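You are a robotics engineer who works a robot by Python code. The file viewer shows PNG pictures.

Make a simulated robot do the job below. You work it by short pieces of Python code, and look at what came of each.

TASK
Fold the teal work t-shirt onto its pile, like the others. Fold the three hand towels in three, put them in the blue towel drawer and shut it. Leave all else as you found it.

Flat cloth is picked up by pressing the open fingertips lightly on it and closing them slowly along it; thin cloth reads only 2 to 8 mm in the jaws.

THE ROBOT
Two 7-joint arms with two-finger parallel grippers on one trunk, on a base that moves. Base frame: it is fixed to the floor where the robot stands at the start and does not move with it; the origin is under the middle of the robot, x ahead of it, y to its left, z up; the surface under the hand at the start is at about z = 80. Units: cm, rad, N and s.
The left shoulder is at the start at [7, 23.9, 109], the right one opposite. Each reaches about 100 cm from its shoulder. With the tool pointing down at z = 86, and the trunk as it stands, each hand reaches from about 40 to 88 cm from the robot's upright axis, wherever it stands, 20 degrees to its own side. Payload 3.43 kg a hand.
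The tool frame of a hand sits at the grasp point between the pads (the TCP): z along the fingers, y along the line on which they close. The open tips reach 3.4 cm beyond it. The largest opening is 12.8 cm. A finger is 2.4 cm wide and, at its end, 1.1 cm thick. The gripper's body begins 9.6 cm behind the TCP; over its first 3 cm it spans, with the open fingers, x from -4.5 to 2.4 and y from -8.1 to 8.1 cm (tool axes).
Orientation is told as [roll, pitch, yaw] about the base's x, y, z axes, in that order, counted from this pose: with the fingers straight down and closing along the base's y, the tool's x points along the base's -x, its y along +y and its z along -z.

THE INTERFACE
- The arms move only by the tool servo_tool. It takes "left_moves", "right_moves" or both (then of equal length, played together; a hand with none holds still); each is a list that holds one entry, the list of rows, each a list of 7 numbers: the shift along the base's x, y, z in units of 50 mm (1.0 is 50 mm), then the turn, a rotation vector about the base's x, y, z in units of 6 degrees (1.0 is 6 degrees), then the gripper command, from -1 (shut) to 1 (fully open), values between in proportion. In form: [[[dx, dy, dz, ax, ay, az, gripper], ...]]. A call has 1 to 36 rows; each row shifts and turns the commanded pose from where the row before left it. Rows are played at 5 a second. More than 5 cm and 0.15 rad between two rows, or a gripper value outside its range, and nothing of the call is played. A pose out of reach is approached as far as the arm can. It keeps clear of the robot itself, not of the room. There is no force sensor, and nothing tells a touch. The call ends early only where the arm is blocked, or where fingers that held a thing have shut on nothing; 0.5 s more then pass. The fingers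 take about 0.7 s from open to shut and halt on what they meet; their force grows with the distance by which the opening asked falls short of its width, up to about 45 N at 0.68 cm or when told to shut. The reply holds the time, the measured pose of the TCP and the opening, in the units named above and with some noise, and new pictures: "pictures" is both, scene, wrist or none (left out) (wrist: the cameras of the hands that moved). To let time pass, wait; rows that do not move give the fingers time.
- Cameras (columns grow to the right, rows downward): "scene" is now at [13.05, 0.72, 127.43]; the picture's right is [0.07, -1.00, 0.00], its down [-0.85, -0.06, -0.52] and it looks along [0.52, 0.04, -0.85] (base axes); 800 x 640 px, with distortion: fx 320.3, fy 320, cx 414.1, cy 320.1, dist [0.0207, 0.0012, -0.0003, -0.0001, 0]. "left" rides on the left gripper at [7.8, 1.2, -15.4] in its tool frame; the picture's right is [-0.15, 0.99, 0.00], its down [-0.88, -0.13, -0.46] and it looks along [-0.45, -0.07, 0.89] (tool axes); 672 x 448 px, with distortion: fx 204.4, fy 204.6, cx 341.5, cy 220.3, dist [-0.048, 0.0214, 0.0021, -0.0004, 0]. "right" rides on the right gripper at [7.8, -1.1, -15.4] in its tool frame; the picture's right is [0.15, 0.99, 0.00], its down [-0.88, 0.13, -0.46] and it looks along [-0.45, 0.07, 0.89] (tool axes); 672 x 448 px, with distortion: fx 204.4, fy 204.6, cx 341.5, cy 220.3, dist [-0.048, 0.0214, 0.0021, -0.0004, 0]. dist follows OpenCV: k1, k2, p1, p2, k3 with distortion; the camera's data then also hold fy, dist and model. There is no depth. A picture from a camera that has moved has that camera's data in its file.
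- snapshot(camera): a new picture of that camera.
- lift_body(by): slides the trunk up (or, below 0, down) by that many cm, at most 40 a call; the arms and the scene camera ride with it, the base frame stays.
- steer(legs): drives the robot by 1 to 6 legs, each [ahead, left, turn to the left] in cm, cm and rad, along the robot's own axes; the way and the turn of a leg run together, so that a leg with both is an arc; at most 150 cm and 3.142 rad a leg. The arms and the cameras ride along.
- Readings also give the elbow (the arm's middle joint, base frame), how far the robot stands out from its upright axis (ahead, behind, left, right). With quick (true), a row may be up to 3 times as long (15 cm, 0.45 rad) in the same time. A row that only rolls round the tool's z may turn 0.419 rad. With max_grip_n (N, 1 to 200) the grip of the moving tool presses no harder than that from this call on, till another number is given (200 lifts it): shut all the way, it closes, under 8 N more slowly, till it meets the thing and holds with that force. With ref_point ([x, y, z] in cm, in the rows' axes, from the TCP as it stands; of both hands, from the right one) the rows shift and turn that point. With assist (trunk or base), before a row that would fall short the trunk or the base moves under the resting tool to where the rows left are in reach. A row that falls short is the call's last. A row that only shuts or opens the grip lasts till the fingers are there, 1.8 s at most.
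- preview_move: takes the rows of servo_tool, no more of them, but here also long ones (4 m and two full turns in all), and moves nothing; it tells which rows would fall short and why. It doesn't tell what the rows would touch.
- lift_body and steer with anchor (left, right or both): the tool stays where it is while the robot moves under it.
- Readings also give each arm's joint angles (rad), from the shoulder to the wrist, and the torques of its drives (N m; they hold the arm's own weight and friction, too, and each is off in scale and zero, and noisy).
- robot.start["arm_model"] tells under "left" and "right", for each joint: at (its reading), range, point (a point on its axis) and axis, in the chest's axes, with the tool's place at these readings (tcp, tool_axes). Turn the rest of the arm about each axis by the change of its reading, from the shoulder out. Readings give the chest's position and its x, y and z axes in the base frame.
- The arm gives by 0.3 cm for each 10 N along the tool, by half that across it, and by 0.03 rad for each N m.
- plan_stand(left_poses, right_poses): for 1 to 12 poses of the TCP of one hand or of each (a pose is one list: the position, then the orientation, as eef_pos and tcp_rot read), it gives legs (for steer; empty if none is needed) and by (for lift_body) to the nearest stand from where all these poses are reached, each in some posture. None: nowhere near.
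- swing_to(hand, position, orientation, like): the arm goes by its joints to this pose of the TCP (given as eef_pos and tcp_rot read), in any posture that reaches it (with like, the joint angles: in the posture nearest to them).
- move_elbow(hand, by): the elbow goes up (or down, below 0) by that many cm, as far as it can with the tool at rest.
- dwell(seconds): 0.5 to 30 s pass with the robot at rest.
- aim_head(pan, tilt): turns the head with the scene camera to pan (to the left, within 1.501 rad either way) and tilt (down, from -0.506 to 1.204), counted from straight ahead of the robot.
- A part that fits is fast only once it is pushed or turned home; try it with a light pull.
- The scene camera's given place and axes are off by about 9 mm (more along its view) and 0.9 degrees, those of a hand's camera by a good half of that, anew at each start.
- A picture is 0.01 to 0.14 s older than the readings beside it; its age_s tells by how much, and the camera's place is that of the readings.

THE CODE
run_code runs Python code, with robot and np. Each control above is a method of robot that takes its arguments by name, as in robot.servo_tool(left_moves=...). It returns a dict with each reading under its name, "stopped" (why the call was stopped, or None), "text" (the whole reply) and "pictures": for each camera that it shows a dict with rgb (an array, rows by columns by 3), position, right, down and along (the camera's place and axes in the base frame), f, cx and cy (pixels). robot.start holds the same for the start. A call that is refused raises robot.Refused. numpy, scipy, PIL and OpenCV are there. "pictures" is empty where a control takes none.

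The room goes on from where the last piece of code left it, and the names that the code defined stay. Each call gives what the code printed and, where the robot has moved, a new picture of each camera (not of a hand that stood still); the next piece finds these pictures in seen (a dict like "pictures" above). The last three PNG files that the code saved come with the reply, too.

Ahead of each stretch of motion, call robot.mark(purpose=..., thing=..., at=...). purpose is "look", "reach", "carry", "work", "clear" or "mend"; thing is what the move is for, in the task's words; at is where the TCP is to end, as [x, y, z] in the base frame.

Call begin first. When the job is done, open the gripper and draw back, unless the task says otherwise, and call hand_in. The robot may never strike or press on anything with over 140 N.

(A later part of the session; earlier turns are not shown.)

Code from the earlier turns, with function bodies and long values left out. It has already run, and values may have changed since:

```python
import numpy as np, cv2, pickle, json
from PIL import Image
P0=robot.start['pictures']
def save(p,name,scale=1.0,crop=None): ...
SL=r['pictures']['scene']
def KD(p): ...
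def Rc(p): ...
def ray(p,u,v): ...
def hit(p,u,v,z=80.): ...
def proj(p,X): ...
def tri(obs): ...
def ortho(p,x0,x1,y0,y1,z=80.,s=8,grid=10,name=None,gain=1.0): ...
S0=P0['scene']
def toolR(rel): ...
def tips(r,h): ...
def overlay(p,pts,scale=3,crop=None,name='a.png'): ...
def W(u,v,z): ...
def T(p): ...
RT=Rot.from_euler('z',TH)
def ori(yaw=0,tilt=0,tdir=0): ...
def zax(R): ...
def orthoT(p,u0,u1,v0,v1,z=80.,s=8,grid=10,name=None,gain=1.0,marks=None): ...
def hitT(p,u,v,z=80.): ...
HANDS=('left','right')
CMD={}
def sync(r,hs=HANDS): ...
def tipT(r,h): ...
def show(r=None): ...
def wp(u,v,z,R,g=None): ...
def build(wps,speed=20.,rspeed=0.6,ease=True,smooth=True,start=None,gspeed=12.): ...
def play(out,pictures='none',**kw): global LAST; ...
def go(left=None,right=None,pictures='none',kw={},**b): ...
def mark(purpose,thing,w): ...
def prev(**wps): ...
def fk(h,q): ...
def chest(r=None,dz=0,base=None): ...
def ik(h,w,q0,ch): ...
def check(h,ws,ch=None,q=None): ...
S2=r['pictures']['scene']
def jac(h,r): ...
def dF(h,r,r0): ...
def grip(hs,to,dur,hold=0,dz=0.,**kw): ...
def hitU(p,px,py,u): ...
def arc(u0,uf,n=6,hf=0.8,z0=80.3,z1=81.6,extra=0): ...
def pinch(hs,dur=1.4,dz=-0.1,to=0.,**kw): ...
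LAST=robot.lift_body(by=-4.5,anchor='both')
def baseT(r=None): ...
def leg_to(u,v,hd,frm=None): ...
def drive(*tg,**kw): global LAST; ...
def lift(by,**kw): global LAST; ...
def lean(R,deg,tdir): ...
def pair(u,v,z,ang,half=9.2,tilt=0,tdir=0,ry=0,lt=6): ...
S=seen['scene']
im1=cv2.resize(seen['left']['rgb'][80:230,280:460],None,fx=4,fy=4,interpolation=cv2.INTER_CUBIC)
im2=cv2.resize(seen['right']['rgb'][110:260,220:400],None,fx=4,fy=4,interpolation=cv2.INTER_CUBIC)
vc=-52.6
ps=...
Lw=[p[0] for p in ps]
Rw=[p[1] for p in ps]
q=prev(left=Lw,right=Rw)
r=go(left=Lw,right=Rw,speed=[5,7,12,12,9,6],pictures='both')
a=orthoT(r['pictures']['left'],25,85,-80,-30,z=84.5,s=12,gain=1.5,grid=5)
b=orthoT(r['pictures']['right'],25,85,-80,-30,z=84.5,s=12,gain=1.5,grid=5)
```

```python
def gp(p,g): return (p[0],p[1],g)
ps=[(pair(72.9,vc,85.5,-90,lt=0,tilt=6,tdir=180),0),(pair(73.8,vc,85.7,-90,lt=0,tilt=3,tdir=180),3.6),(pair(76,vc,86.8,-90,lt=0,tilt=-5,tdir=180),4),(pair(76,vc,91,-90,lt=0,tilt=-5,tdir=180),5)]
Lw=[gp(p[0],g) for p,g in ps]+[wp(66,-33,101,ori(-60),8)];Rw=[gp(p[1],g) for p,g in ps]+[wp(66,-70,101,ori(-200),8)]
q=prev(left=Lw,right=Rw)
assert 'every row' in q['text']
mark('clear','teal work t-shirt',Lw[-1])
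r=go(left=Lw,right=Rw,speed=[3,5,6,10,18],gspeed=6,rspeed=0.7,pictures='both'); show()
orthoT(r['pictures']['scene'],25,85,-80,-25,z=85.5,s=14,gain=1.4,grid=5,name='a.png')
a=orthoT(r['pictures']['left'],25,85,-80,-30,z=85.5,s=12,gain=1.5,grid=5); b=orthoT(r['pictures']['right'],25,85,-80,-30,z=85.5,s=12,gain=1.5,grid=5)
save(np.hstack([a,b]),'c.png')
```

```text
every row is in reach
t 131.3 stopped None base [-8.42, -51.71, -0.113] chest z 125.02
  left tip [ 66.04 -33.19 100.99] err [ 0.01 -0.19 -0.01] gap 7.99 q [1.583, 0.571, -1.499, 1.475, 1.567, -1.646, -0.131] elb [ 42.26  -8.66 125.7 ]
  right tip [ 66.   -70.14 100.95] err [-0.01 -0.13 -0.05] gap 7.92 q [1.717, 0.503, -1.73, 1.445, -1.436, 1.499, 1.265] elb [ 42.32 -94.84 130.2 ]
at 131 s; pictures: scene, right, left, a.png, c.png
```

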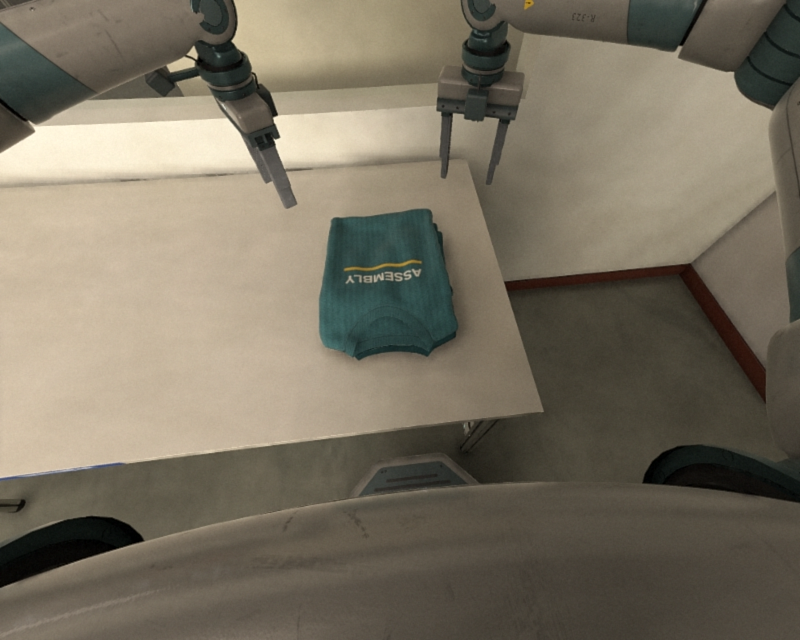

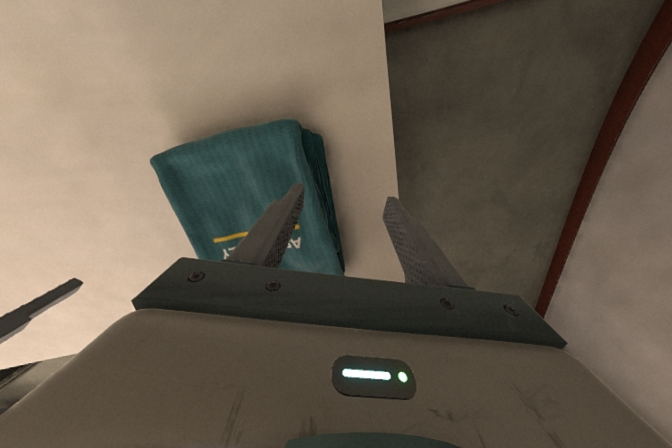

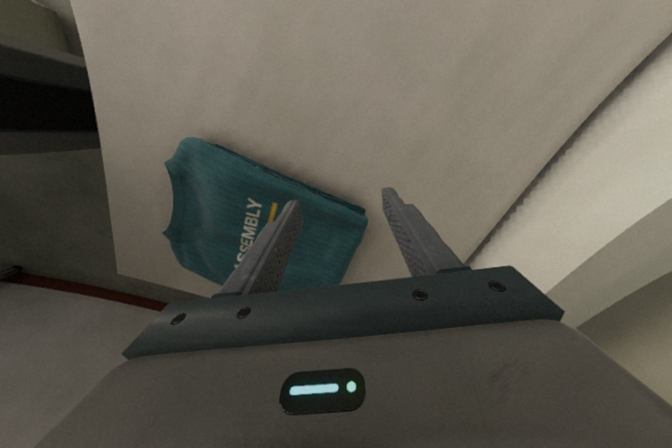

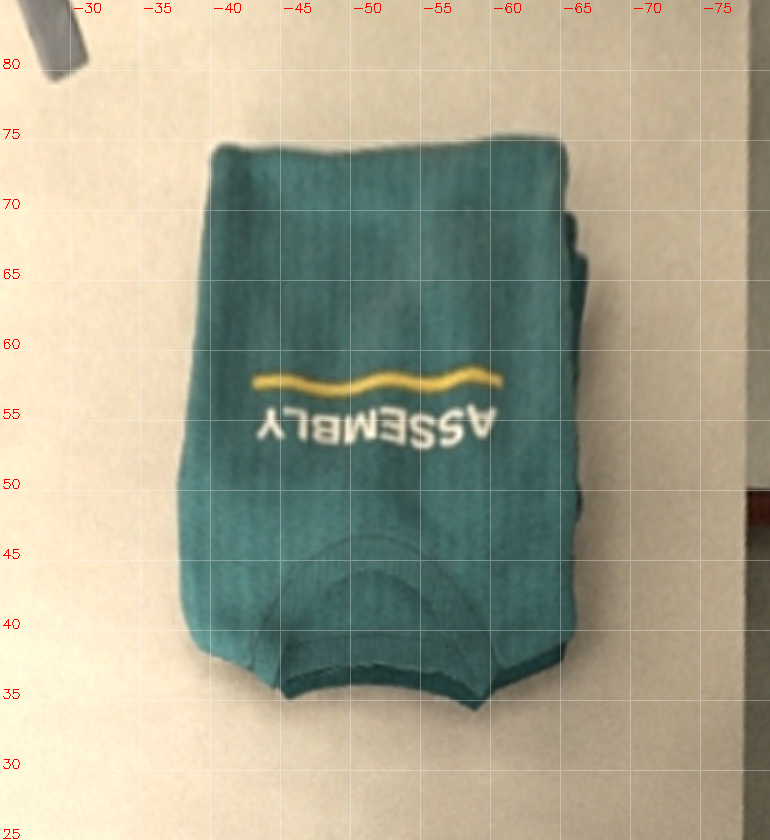

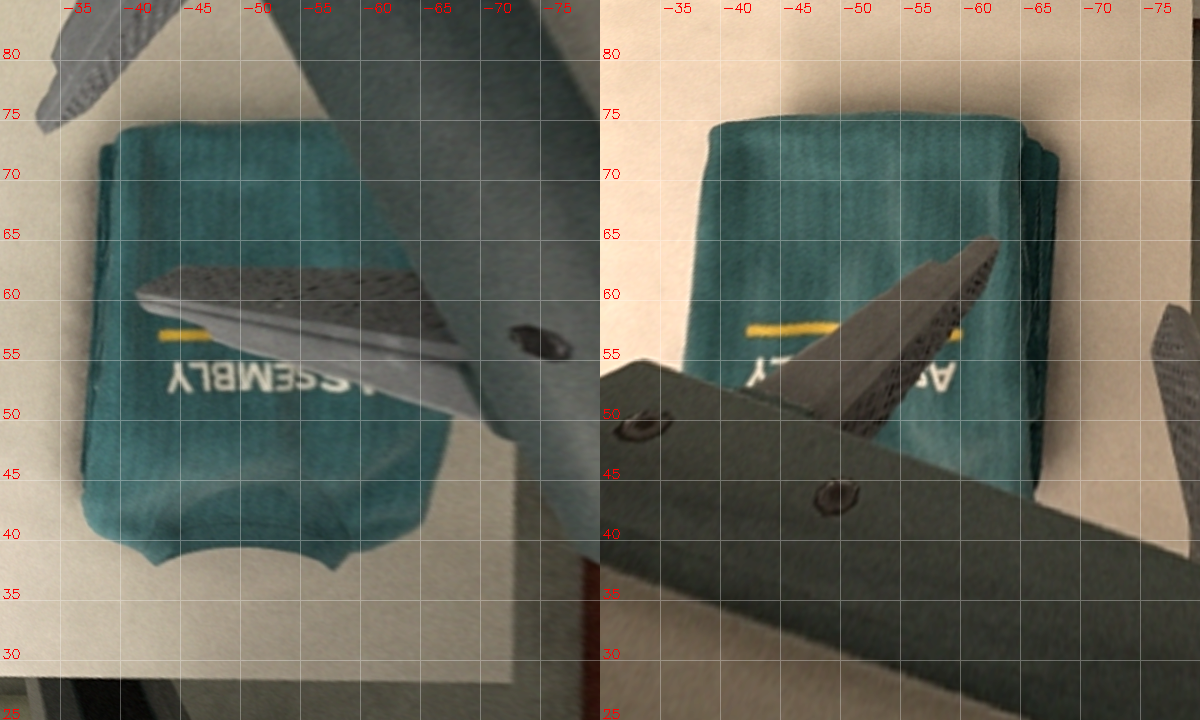

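```python
for nm,o in dict(hL=[(S0,17.5,383),(S2,56.5,446),(SL,270.5,297)],hR=[(S0,96,399.5),(S2,131,446),(SL,297,332)],botR=[(S0,223,409),(S2,237,431),(SL,357,390)]).items():
    X,e=tri(o); print(nm,T(X),e)
print(LAST['stands out'])
# what the wrist cameras showed of my own trunk
print(LAST['text'])
```

```text
hL [21.   73.48 72.61] [0.04, 0.34, 0.33]
hR [20.59 58.78 72.62] [0.18, 0.32, 0.35]
botR [24.14 42.07 64.7 ] [0.26, 0.25, 0.39]
[79.0, 30.0, 52.0, 50.0]
time: 131.3
left_eef_pos: [62.13, -40.02, 104.39]
left_tcp_rot: [0.002, 0.0, -1.152]
left_finger_gap: 7.99
left_joint angles: [1.583, 0.571, -1.499, 1.475, 1.567, -1.646, -0.131]
left_joint torques: [30.71, 0.3, 7.89, 1.09, 0.1, -0.22, -0.09]
left_elbow: [41.1, -13.1, 125.7]
right_eef_pos: [58.18, -76.75, 104.35]
right_tcp_rot: [0.002, 0.0, 2.686]
right_finger_gap: 7.92
right_joint angles: [1.717, 0.503, -1.73, 1.445, -1.436, 1.499, 1.265]
right_joint torques: [40.74, -1.07, 8.3, 0.36, -0.47, 0.06, -0.2]
right_elbow: [32.0, -98.8, 130.2]
left joints allow a turn about the tool's z of: [2.793, -3.142]
right joints allow a turn about the tool's z of: [1.745, -4.189]
trunk travel left (down, up): [-73.1, 20.9]
robot x, y, heading: [-8.42, -51.71, -0.113]
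stands out: [79.0, 30.0, 52.0, 50.0]
chest position: [-7.9, -51.98, 125.02]
chest axes: [[0.9932, -0.1167, -0.005], [0.1167, 0.9932, -0.0002], [0.005, -0.0004, 1.0]]
head pan, tilt: [-0.108, 1.049]
at 131 s; pictures: none, as the robot has not moved
```

```python
mark('reach','hand towels',wp(66,59,101,ori(-60)))
r=drive((-6,40,0)); show()
r=robot.aim_head(pan=0.3,tilt=1.05); LAST=r; S3=r['pictures']['scene']
```

```text
base [-4.88 39.03 -1.18] None
t 136.2 stopped None base [-0.7, 39.33, -0.127] chest z 125.02
  left tip [ 64.45  57.31 101.  ] err [0. 0. 0.] gap 7.99 q [1.583, 0.571, -1.501, 1.475, 1.567, -1.646, -0.131] elb [ 41.09  82.23 125.7 ]
  right tip [ 63.94  20.38 100.94] err [0. 0. 0.] gap 7.92 q [1.717, 0.504, -1.73, 1.442, -1.435, 1.499, 1.264] elb [ 39.94  -3.88 130.2 ]
at 137 s; pictures: scene, right, left
```

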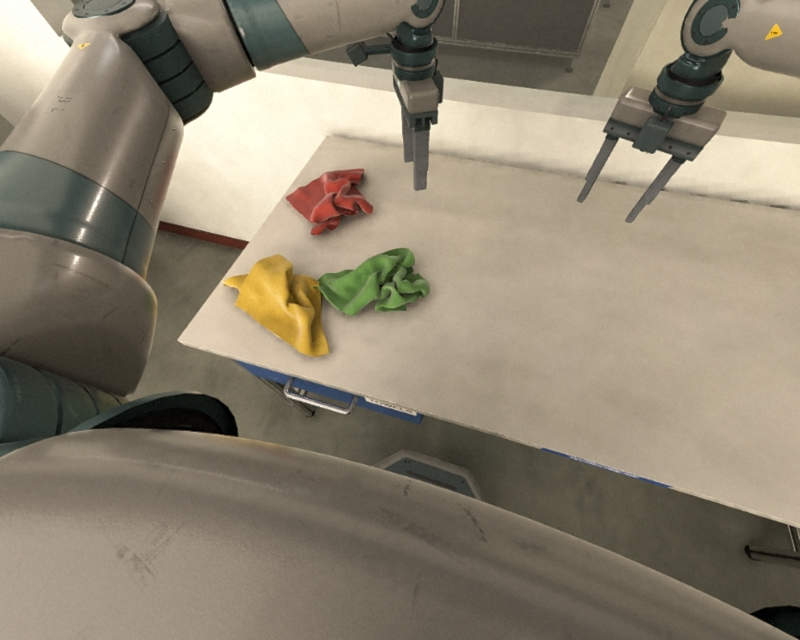

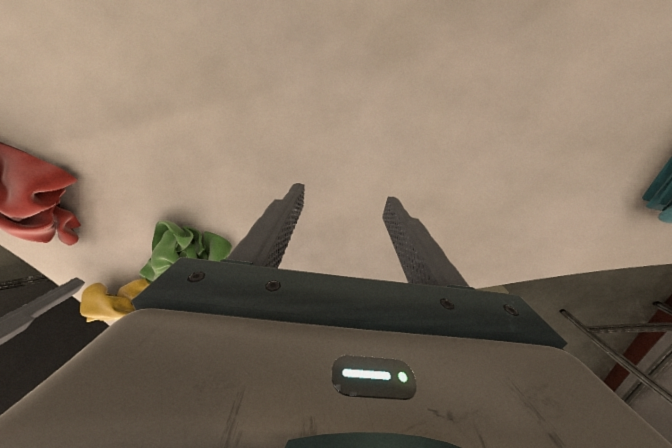

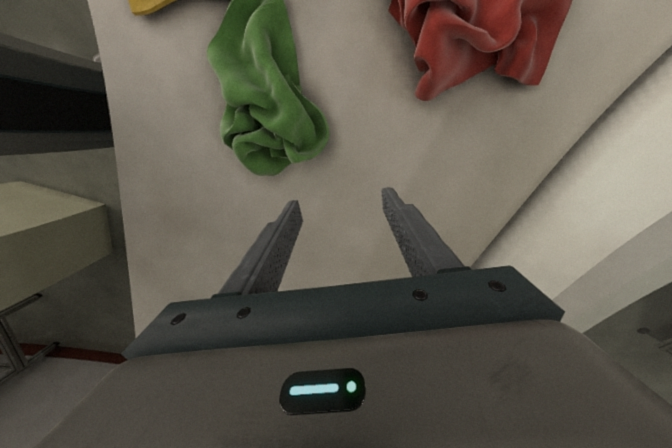

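```python
def stack(cam,n=4):
    ps=[robot.snapshot(camera=cam)['pictures'][cam] for i in range(n)]
    p=dict(ps[-1]); p['rgb']=np.mean([q['rgb'].astype(float) for q in ps],0).round().astype(np.uint8); return p
def zoom(p,c,s=5,gain=1.0,name=None,step=20,pts=None):
    im=p['rgb'][c[1]:c[3],c[0]:c[2]]; im=cv2.resize(im,None,fx=s,fy=s,interpolation=cv2.INTER_LANCZOS4)
    im=np.clip(im.astype(float)*gain,0,255).astype(np.uint8)
    for x in range(int(np.ceil(c[0]/step)*step),c[2],step):
        X=int((x+.5-c[0])*s); cv2.line(im,(X,0),(X,8),(0,0,255),1); cv2.putText(im,str(x),(X-12,20),0,0.4,(0,0,255),1)
    for y in range(int(np.ceil(c[1]/step)*step),c[3],step):
        Y=int((y+.5-c[1])*s); cv2.line(im,(0,Y),(8,Y),(0,0,255),1); cv2.putText(im,str(y),(10,Y+4),0,0.4,(0,0,255),1)
    if pts is not None:
        for u,v in proj(p,[W(*x) for x in pts]): cv2.circle(im,(int((u+.5-c[0])*s),int((v+.5-c[1])*s)),3,(255,0,255),-1)
    if name: Image.fromarray(im).save(name)
    return im
t=LAST['time']; S3=stack('scene'); L3=stack('left')
zoom(S3,(215,155,440,365),5.5,1.1,'a.png')
zoom(L3,(120,0,350,190),5,1.6,'b.png')
zoom(P0['left'],(350,0,672,300),4,1.5,'c.png')
```

```text
at 137 s; pictures: a.png, b.png, c.png
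```

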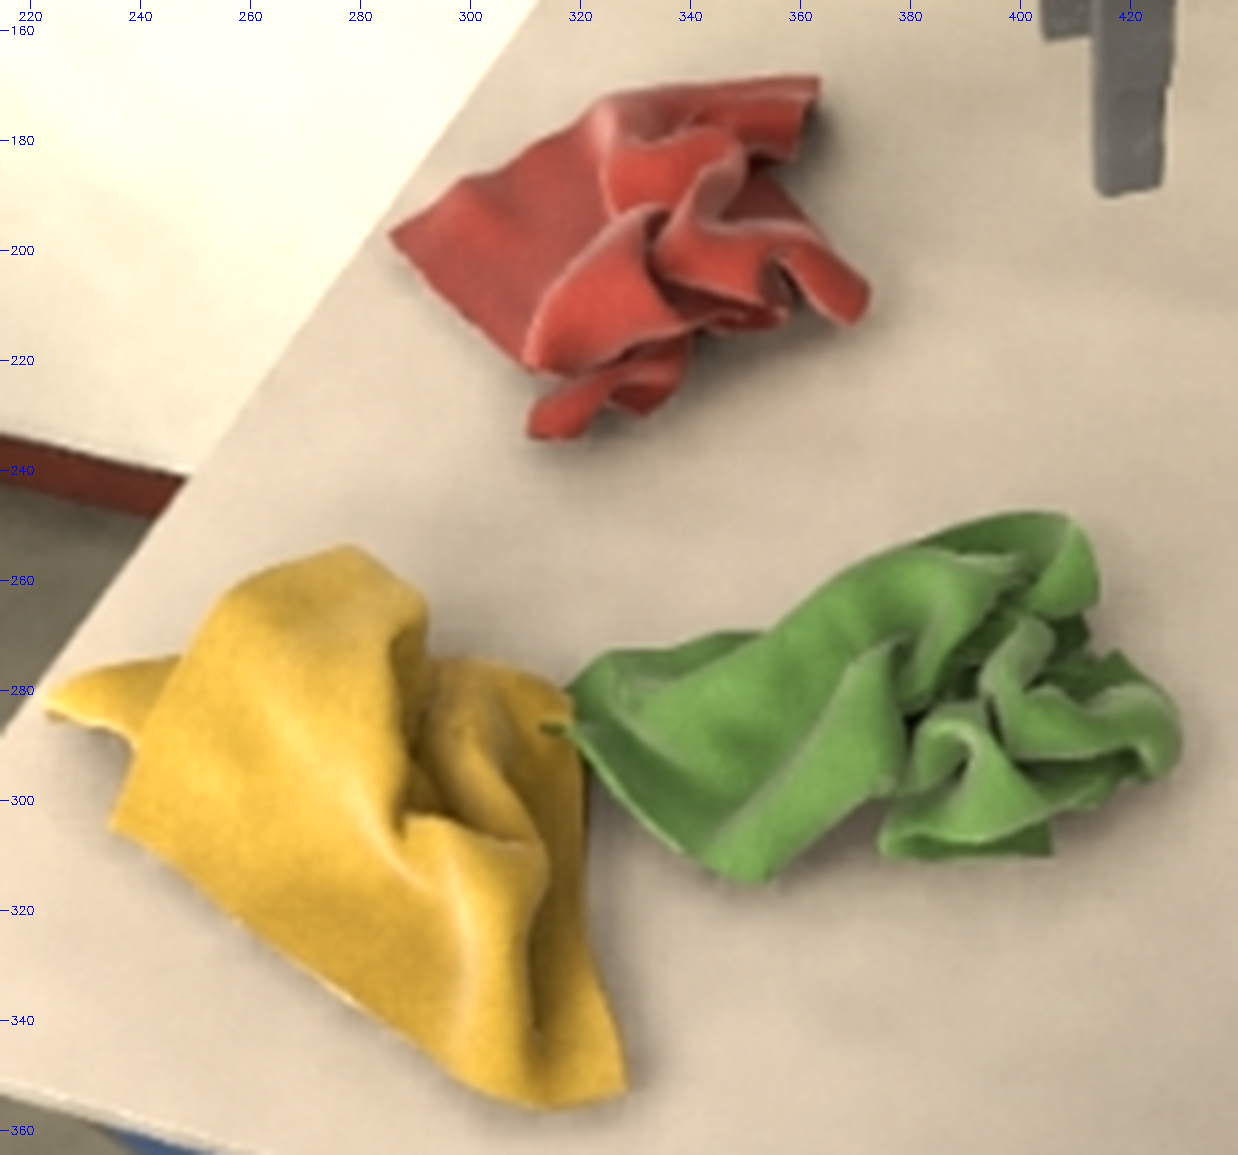

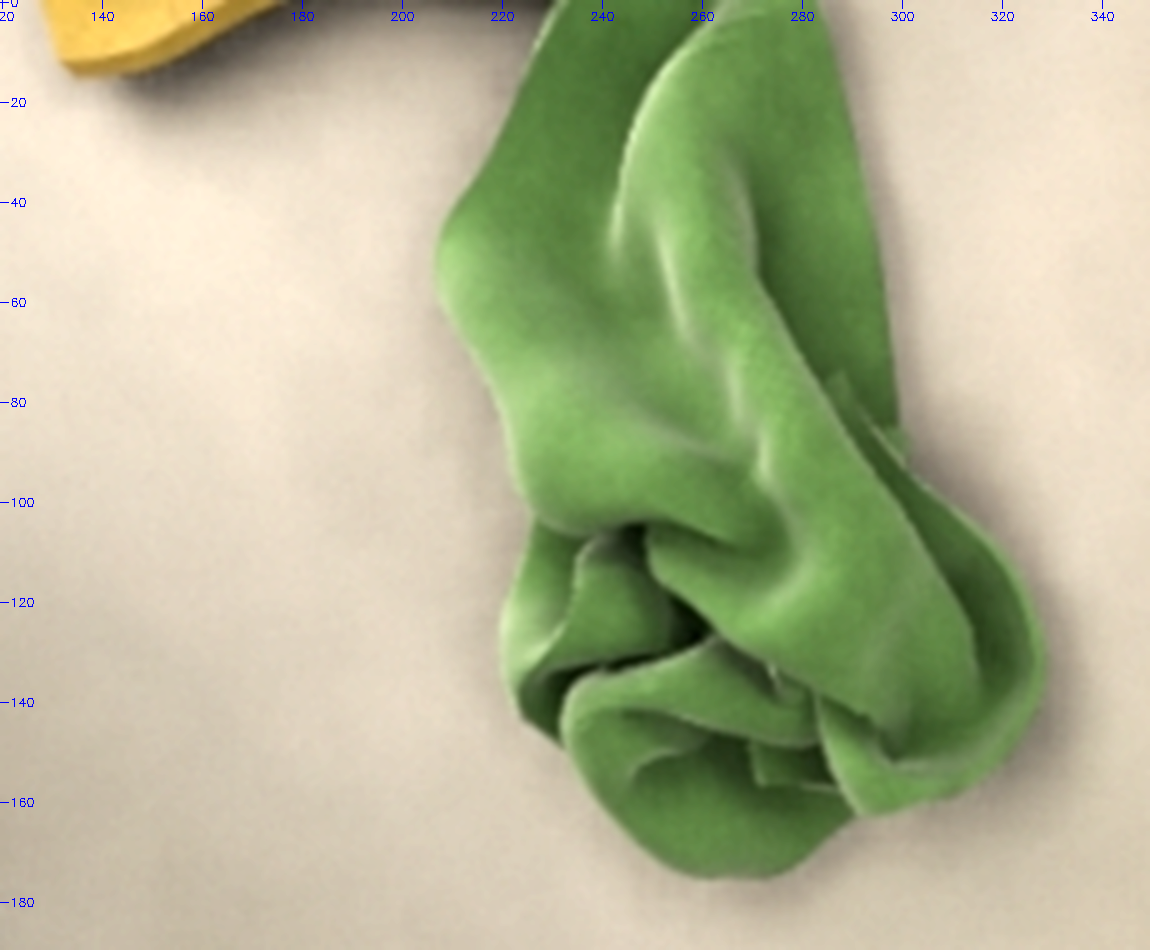

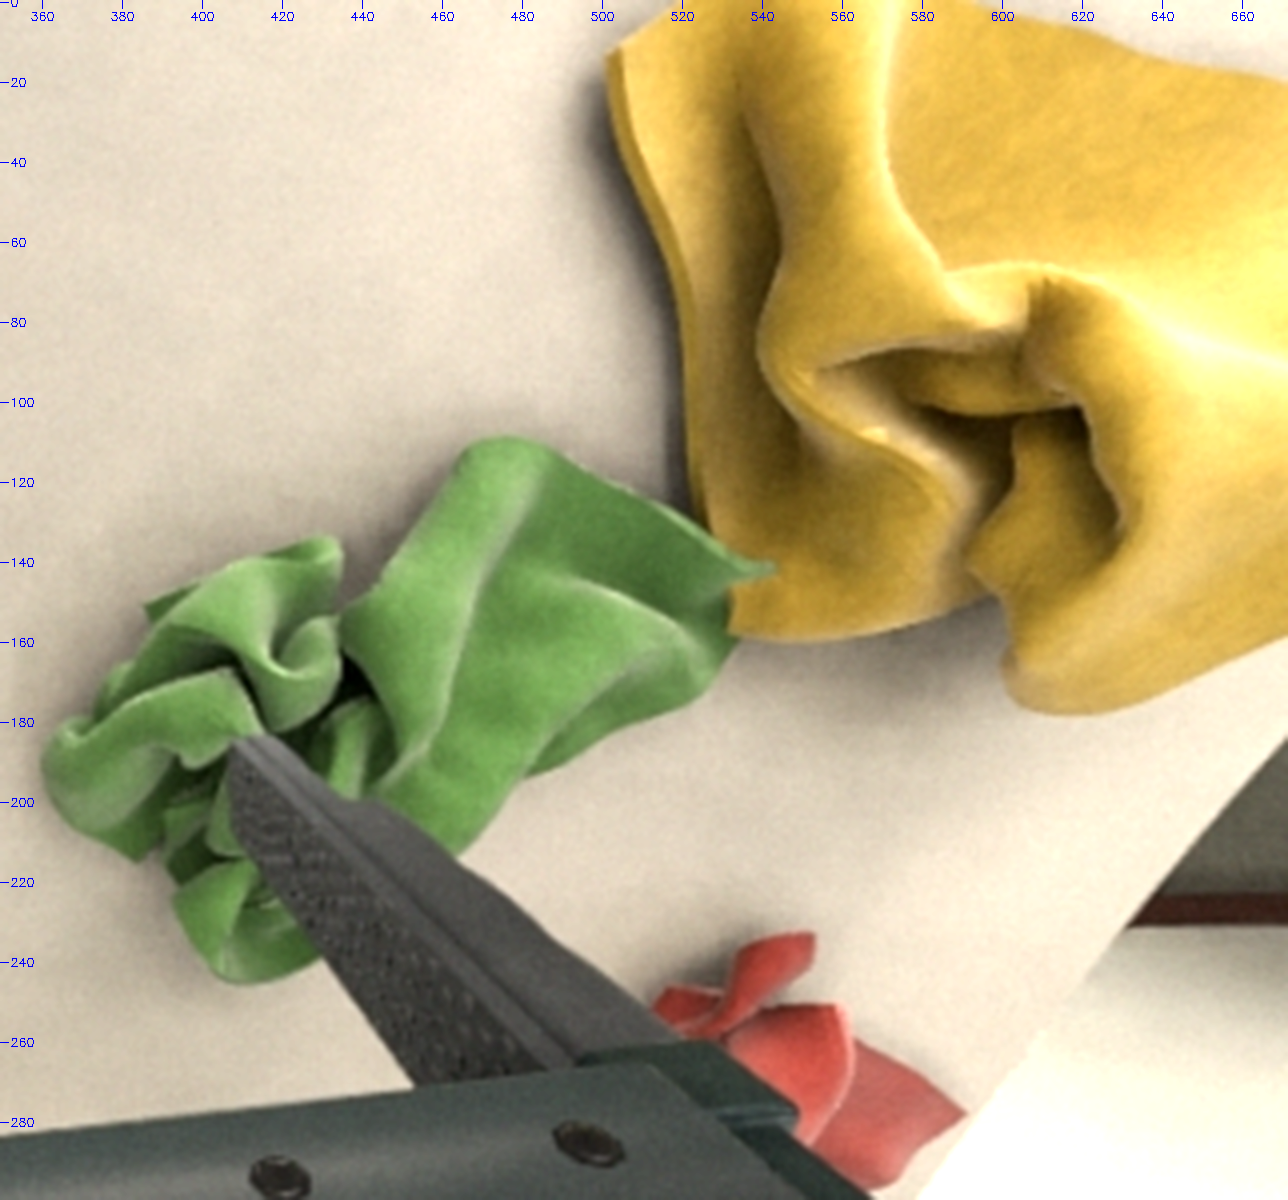

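```python
orthoT(S3,20,95,45,105,z=81,s=16,grid=5,name='a.png',gain=1.1)
zoom(SL,(265,175,365,285),9,1.1,'b.png')
zoom(S3,(215,240,345,365),9,1.05,'c.png')
print(T(tri([(S3,313,287),(P0['left'],542,141.5)])[0]))
for uv in((235,305),(223,282),(328,353),(286,197),(405,310)): print(uv,hitT(S3,*uv,80.5))
```

```text
[43.83 75.86 81.99]
(235, 305) [34.88 91.43 80.5 ]
(223, 282) [39.9  97.66 80.5 ]
(328, 353) [29.52 66.11 80.5 ]
(286, 197) [71.28 97.01 80.5 ]
(405, 310) [44.24 53.43 80.5 ]
at 137 s; pictures: a.png, b.png, c.png
```

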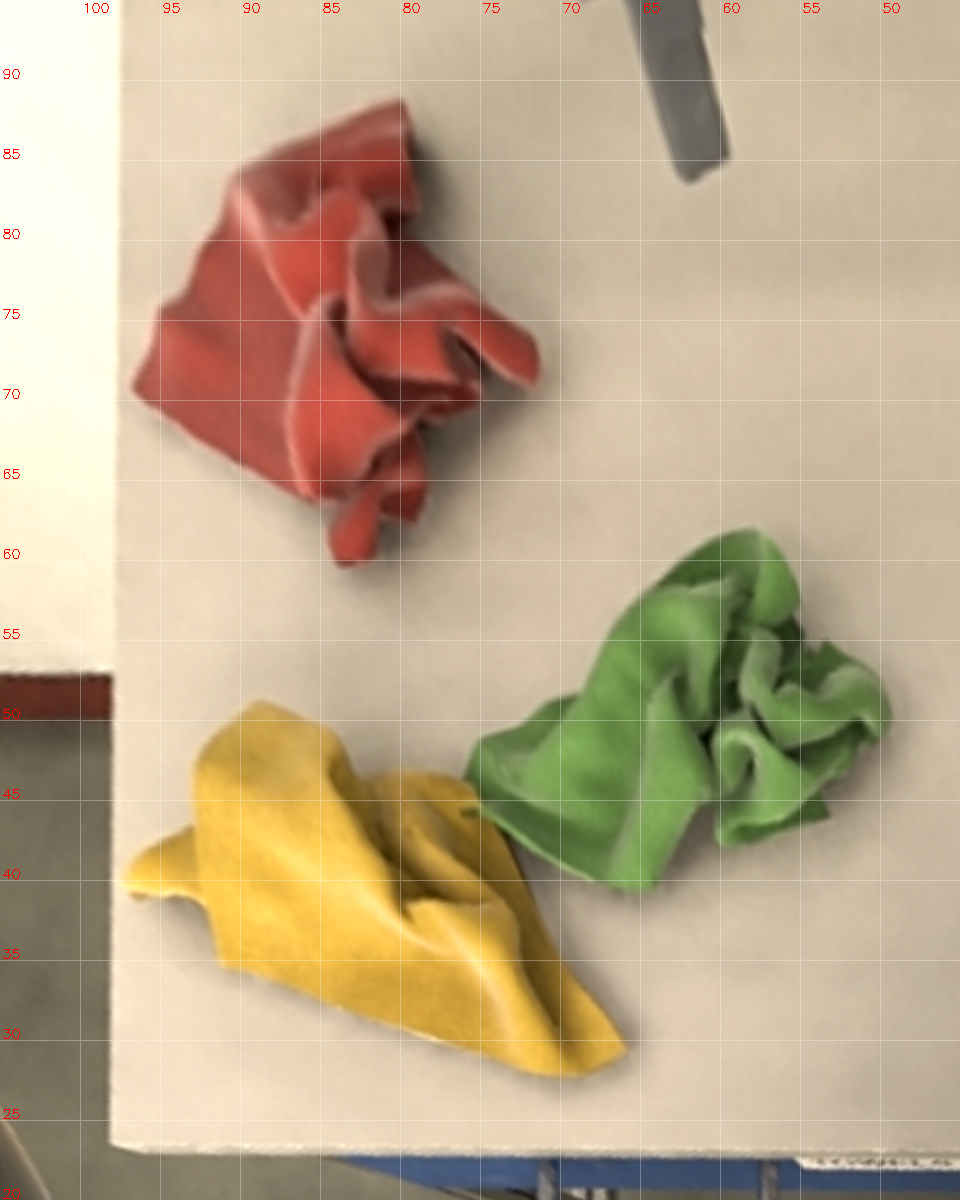

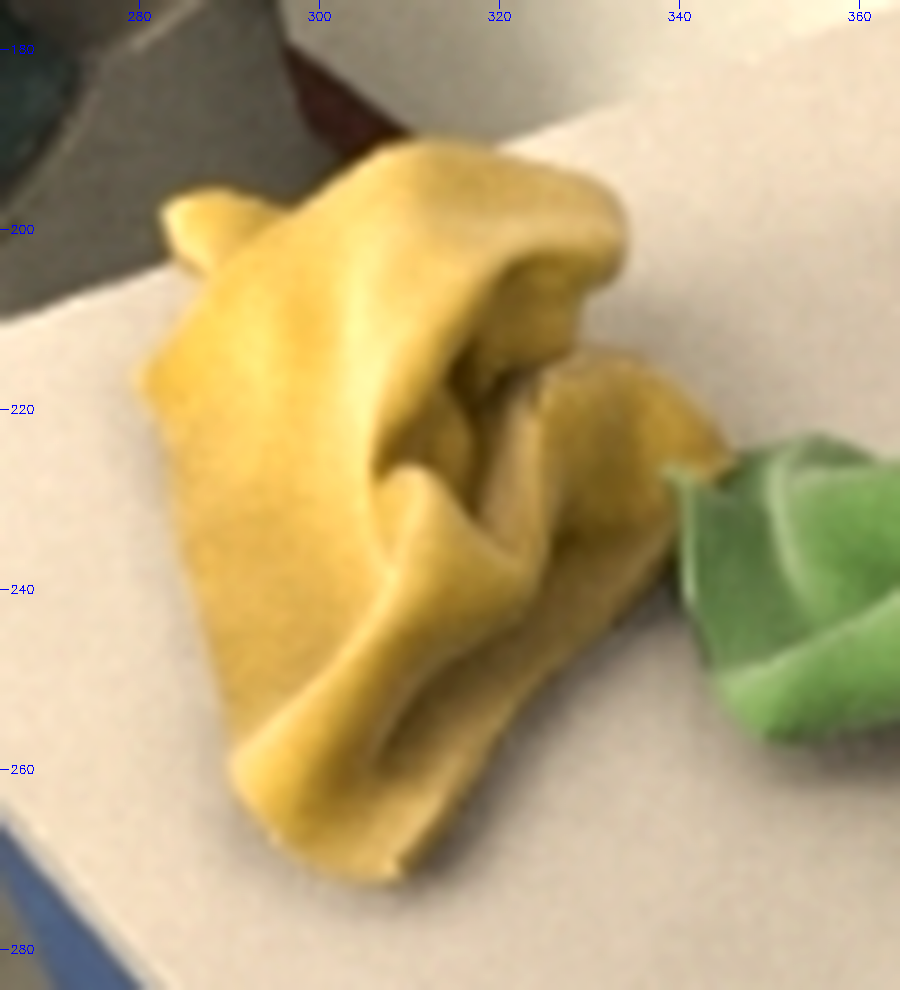

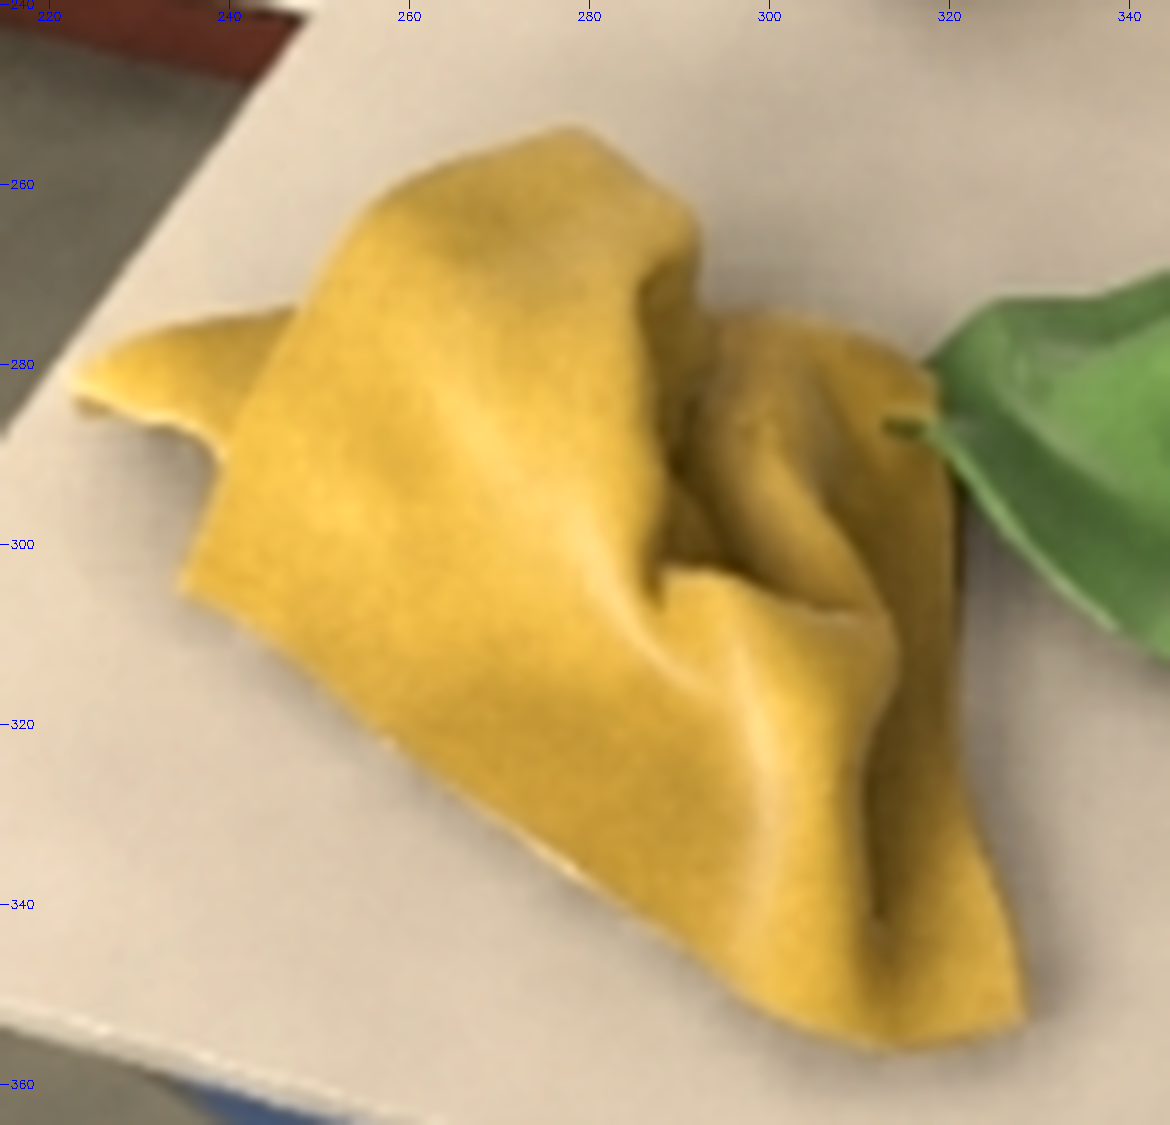

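```python
for nm,o in dict(Ca=[(S3,234.5,305),(SL,280,216.5)],Cb=[(S3,328,353),(SL,309,272),(P0['left'],503,13),(L3,133,13)],flap=[(S3,222.5,282),(SL,282.5,198)]).items():
    X,e=tri(o); print(nm,T(X),e)
print('cabinet',hitT(SL,72,322,0),hitT(SL,104,99,85),hitT(SL,0,118,85))
def yawof(h,r=None): return np.degrees((RT.inv()*CMD[h][1]).as_euler('xyz'))
print(yawof('left'),yawof('right'))
ch=chest(base=(-13,76,-8,128))
qL=check('left',[wp(36.5,89,80,ori(-108)),wp(45,89,135,ori(-98,30))],ch)
qR=check('right',[wp(45,62,92,ori(-150)),wp(31,68,80,ori(-108)),wp(42,62,135,ori(-98,30))],ch)
```

```text
Ca [35.04 91.31 80.87] [0.32, 0.32]
Cb [29.71 66.39 80.67] [0.38, 0.53, 0.42, 0.38]
flap [38.61 95.15 83.45] [0.23, 0.23]
cabinet [-50.39 207.63   0.  ] [ 18.36 216.53  85.  ] [-14.29 210.82  85.  ]
[  0.11   0.11 -60.71] [  0.    -0.23 159.08]
left [36.5 89.  80. ] err 0.0 [ 1.22  0.76 -1.75  2.05  1.15 -1.33 -0.38] elbow [ 31. 121. 116.]
left [ 45.  89. 135.] err 0.0 [ 2.09  0.73 -1.34  2.01  1.66 -1.85 -0.29] elbow [ 29. 120. 146.]
right [45. 62. 92.] err 0.0 [ 1.56  0.37 -1.8   1.67 -1.6   1.34  0.64] elbow [ 29.  33. 127.]
right [31. 68. 80.] err 0.0 [ 1.4   0.28 -1.99  1.95 -1.91  1.22  0.37] elbow [ 30.  37. 120.]
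right [ 42.  62. 135.] err 0.0 [ 2.18  0.47 -1.46  1.91 -1.43  1.62 -0.11] elbow [ 20.  30. 151.]
at 137 s; pictures: none, as the robot has not moved
```

```python
mark('reach','yellow hand towel',wp(35.8,88.8,80,ori(-108)))
r=drive((-11,76,0))
r=go(left=[wp(43,90.5,93,ori(-90),5),wp(36,88.8,86.5,ori(-108),4)],right=[wp(40,64,93,ori(-140),5),wp(30.5,68.3,86.5,ori(-100),4)],speed=20,rspeed=0.7,pictures='both'); show()
orthoT(r['pictures']['left'],24,48,72,102,z=80.5,s=30,grid=2,name='a.png',gain=1.4)
orthoT(r['pictures']['right'],20,44,56,86,z=80.5,s=30,grid=2,name='b.png',gain=1.2)
```

```text
base [-11.23  75.06   0.31] None
t 145.0 stopped None base [-3.19, 75.83, -0.101] chest z 124.79
  left tip [35.93 88.9  86.49] err [-0.06  0.11 -0.01] gap 3.87 q [1.356, 0.641, -1.646, 2.168, 1.309, -1.501, -0.347] elb [ 31.18 122.31 116.9 ]
  right tip [30.48 68.34 86.54] err [-0.01  0.05  0.04] gap 3.92 q [1.525, 0.436, -1.88, 2.253, -1.815, 1.346, 0.457] elb [ 36.06  36.14 122.  ]
at 145 s; pictures: scene, right, left, a.png, b.png
```

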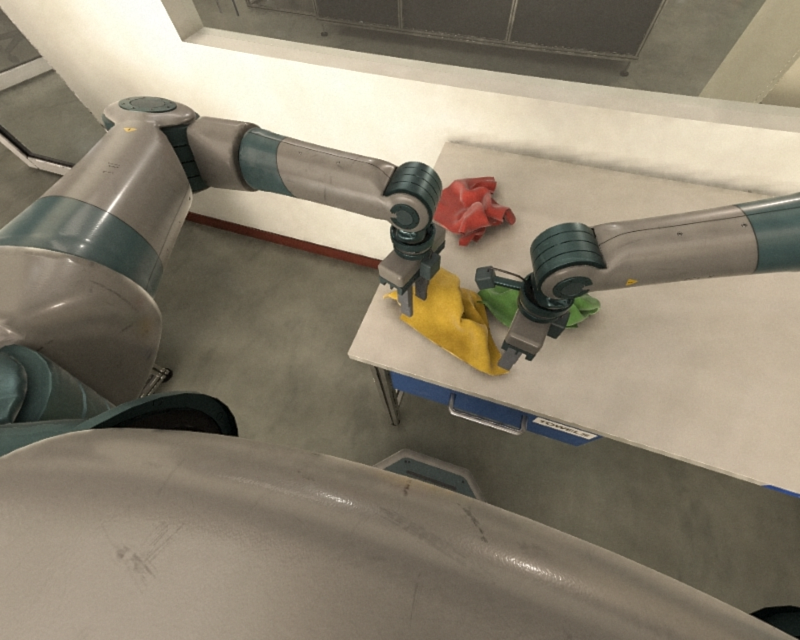

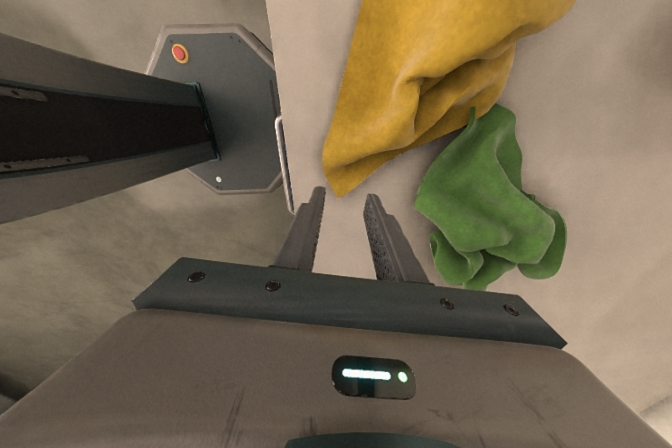

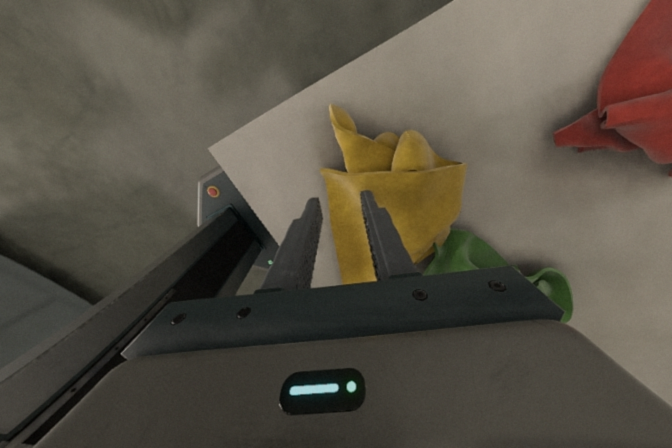

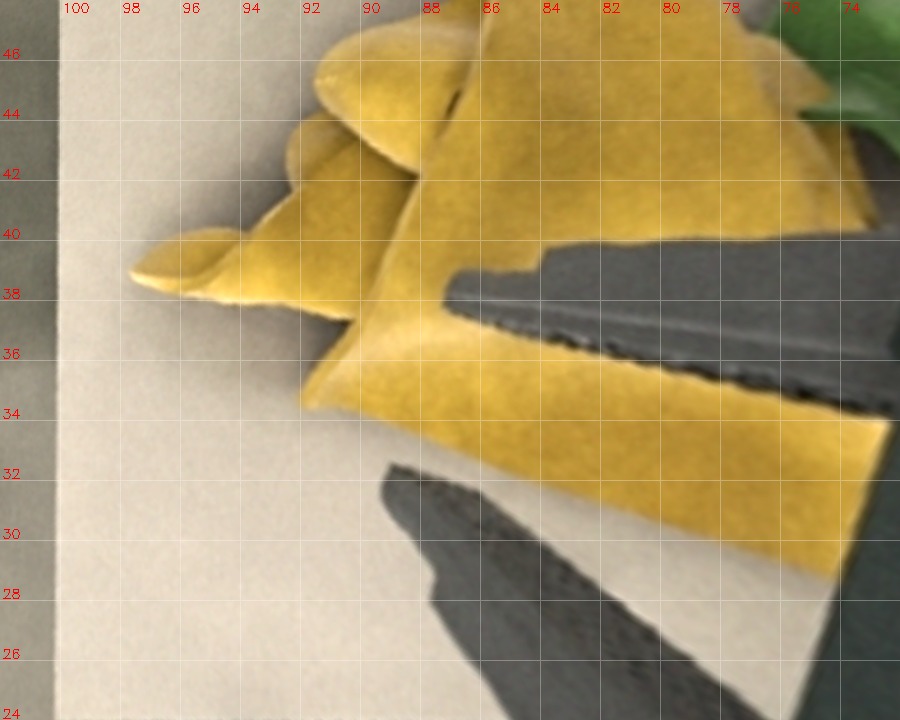

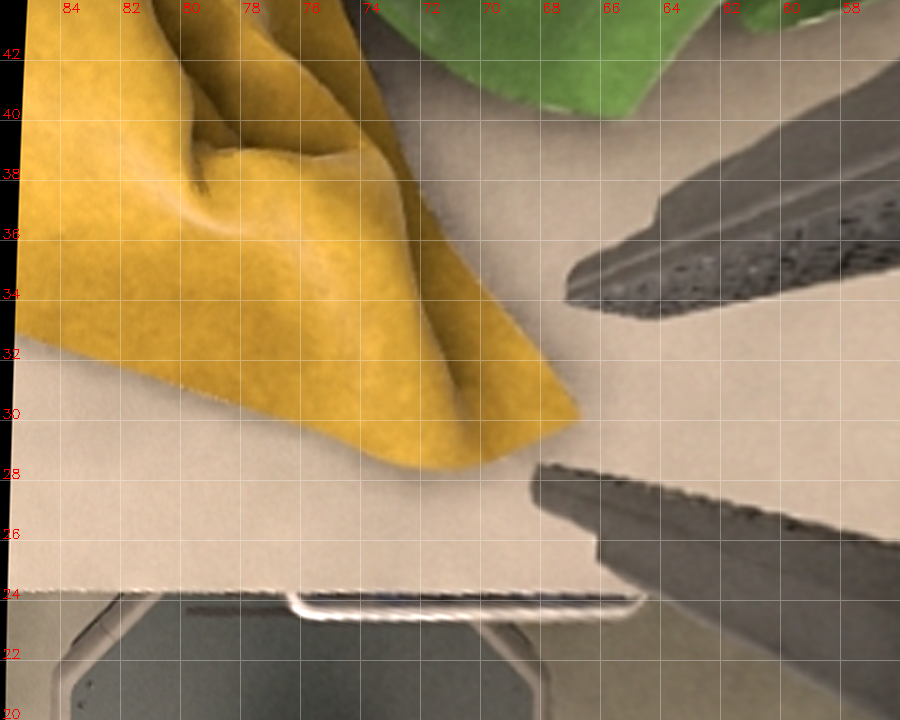

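```python
F0=LAST
A=ori(-108); B=ori(-62)
r=go(left=[wp(36.0,89.0,82.5,A,3.1),wp(36.0,89.0,80.05,A,3.0)],right=[wp(31.2,69.2,82.5,B,3.1),wp(31.2,69.2,80.05,B,3.0)],speed=[8,4],rspeed=0.7,pictures='wrist'); show(); print([dF(h,r,F0) for h in HANDS])
save(np.hstack([zoom(r['pictures']['left'],(270,130,410,250),5,1.5),zoom(r['pictures']['right'],(280,120,420,240),5,1.2)]),'a.png')
r=pinch(HANDS,dur=1.0,dz=-0.12); show()
mark('work','yellow hand towel',wp(45,89,135,ori(-90,20)))
r=go(left=[wp(35.6,89.2,84,A),wp(35.5,90,91,ori(-104))],right=[wp(31.2,69,84,B),wp(32,67.5,91,ori(-80))],speed=10,pictures='wrist'); show()
save(np.hstack([zoom(r['pictures']['left'],(270,130,410,250),5,1.5),zoom(r['pictures']['right'],(280,120,420,240),5,1.2)]),'b.png')
```

```text
t 147.2 stopped None base [-3.19, 75.83, -0.101] chest z 125.11
  left tip [36.01 88.99 80.9 ] err [-0.02  0.01  0.85] gap 2.97 q [1.26, 0.634, -1.695, 2.105, 1.182, -1.436, -0.375] elb [ 30.41 122.02 113.6 ]
  right tip [31.17 69.23 80.36] err [-0.03  0.04  0.31] gap 2.93 q [1.466, 0.384, -2.002, 2.145, -1.925, 1.241, -0.209] elb [ 36.56  38.1  119.5 ]
[array([ 1.06,  0.94, 17.37]), array([2.69, 0.45, 9.73])]
t 154.6 stopped None base [-3.19, 75.83, -0.101] chest z 125.07
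  left tip [35.97 89.01 80.36] err [-0.04  0.03  0.43] gap 0.0 q [1.253, 0.632, -1.696, 2.096, 1.182, -1.433, -0.379] elb [ 30.32 121.91 113.3 ]
  right tip [31.2  69.26 80.36] err [0.   0.06 0.43] gap 0.55 q [1.466, 0.386, -2.0, 2.149, -1.929, 1.241, -0.209] elb [ 36.46  38.09 119.5 ]
t 156.8 stopped None base [-3.19, 75.83, -0.101] chest z 125.08
  left tip [35.5  90.04 91.11] err [0.02 0.04 0.11] gap 0.0 q [1.424, 0.677, -1.6, 2.217, 1.405, -1.539, -0.278] elb [ 30.84 123.58 119.8 ]
  right tip [32.09 67.49 91.02] err [ 0.08 -0.03  0.02] gap 0.0 q [1.642, 0.466, -1.876, 2.253, -1.7, 1.316, 0.056] elb [ 35.68  34.99 127.  ]
at 157 s; pictures: scene, right, left, a.png, b.png
```

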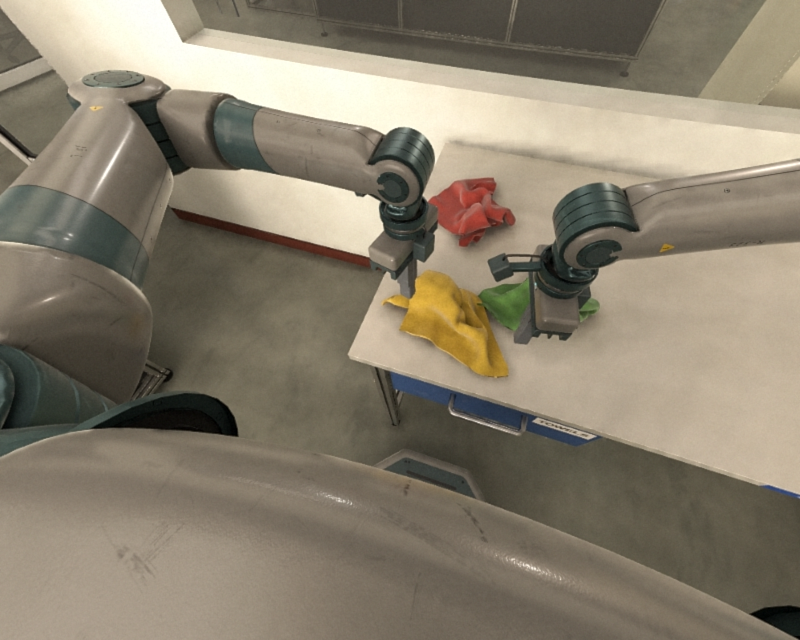

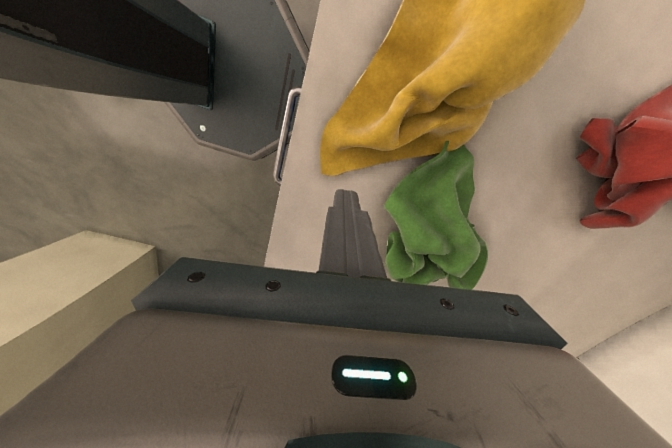

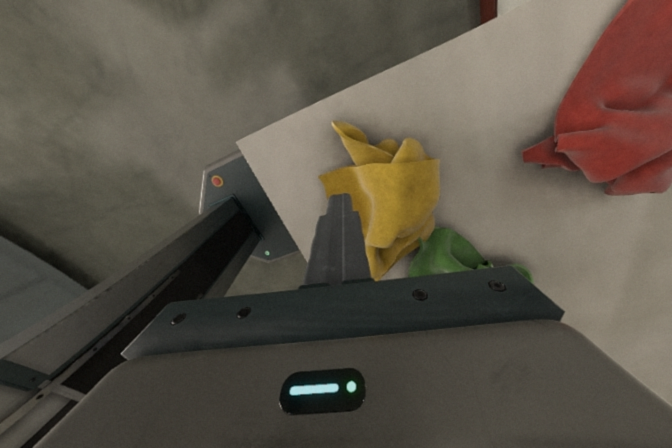

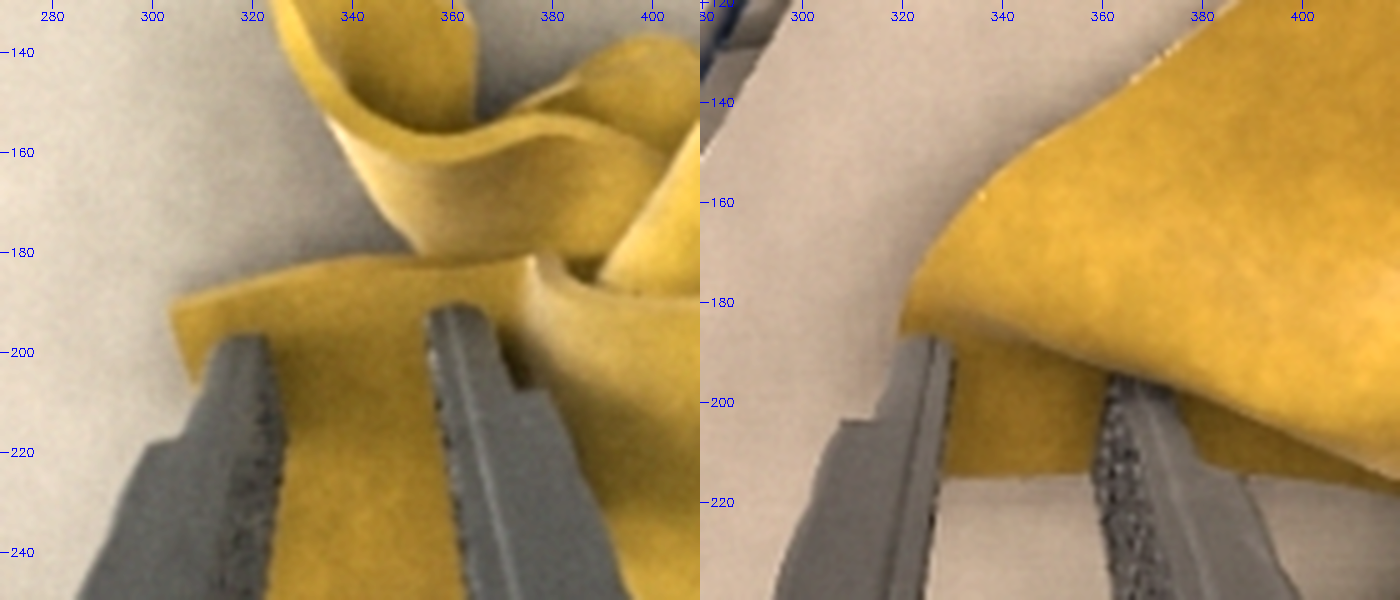

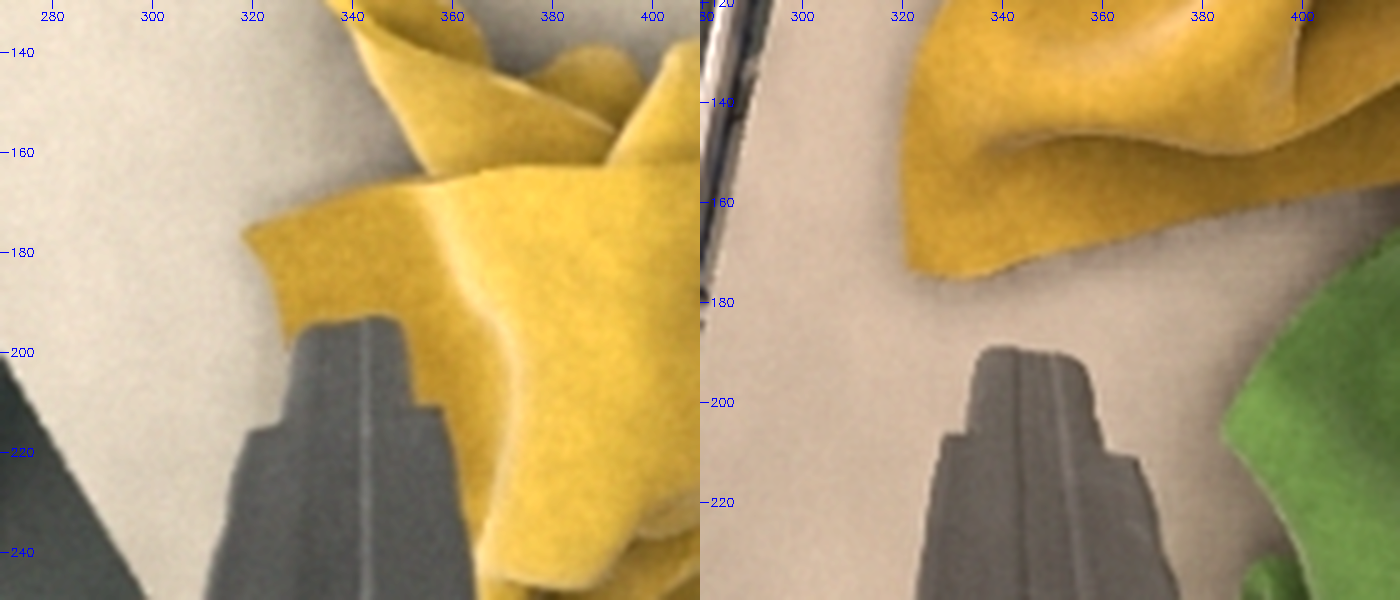

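```python
Lc=stack('left',3); Rcam=stack('right',3); Sc=stack('scene',3)
orthoT(Lc,24,52,72,102,z=80.4,s=28,grid=2,name='a.png',gain=1.4)
orthoT(Rcam,22,50,60,98,z=80.4,s=28,grid=2,name='b.png',gain=1.2)
zoom(Sc,(375,260,525,390),8,1.05,'c.png')
```

```text
at 157 s; pictures: a.png, b.png, c.png
```

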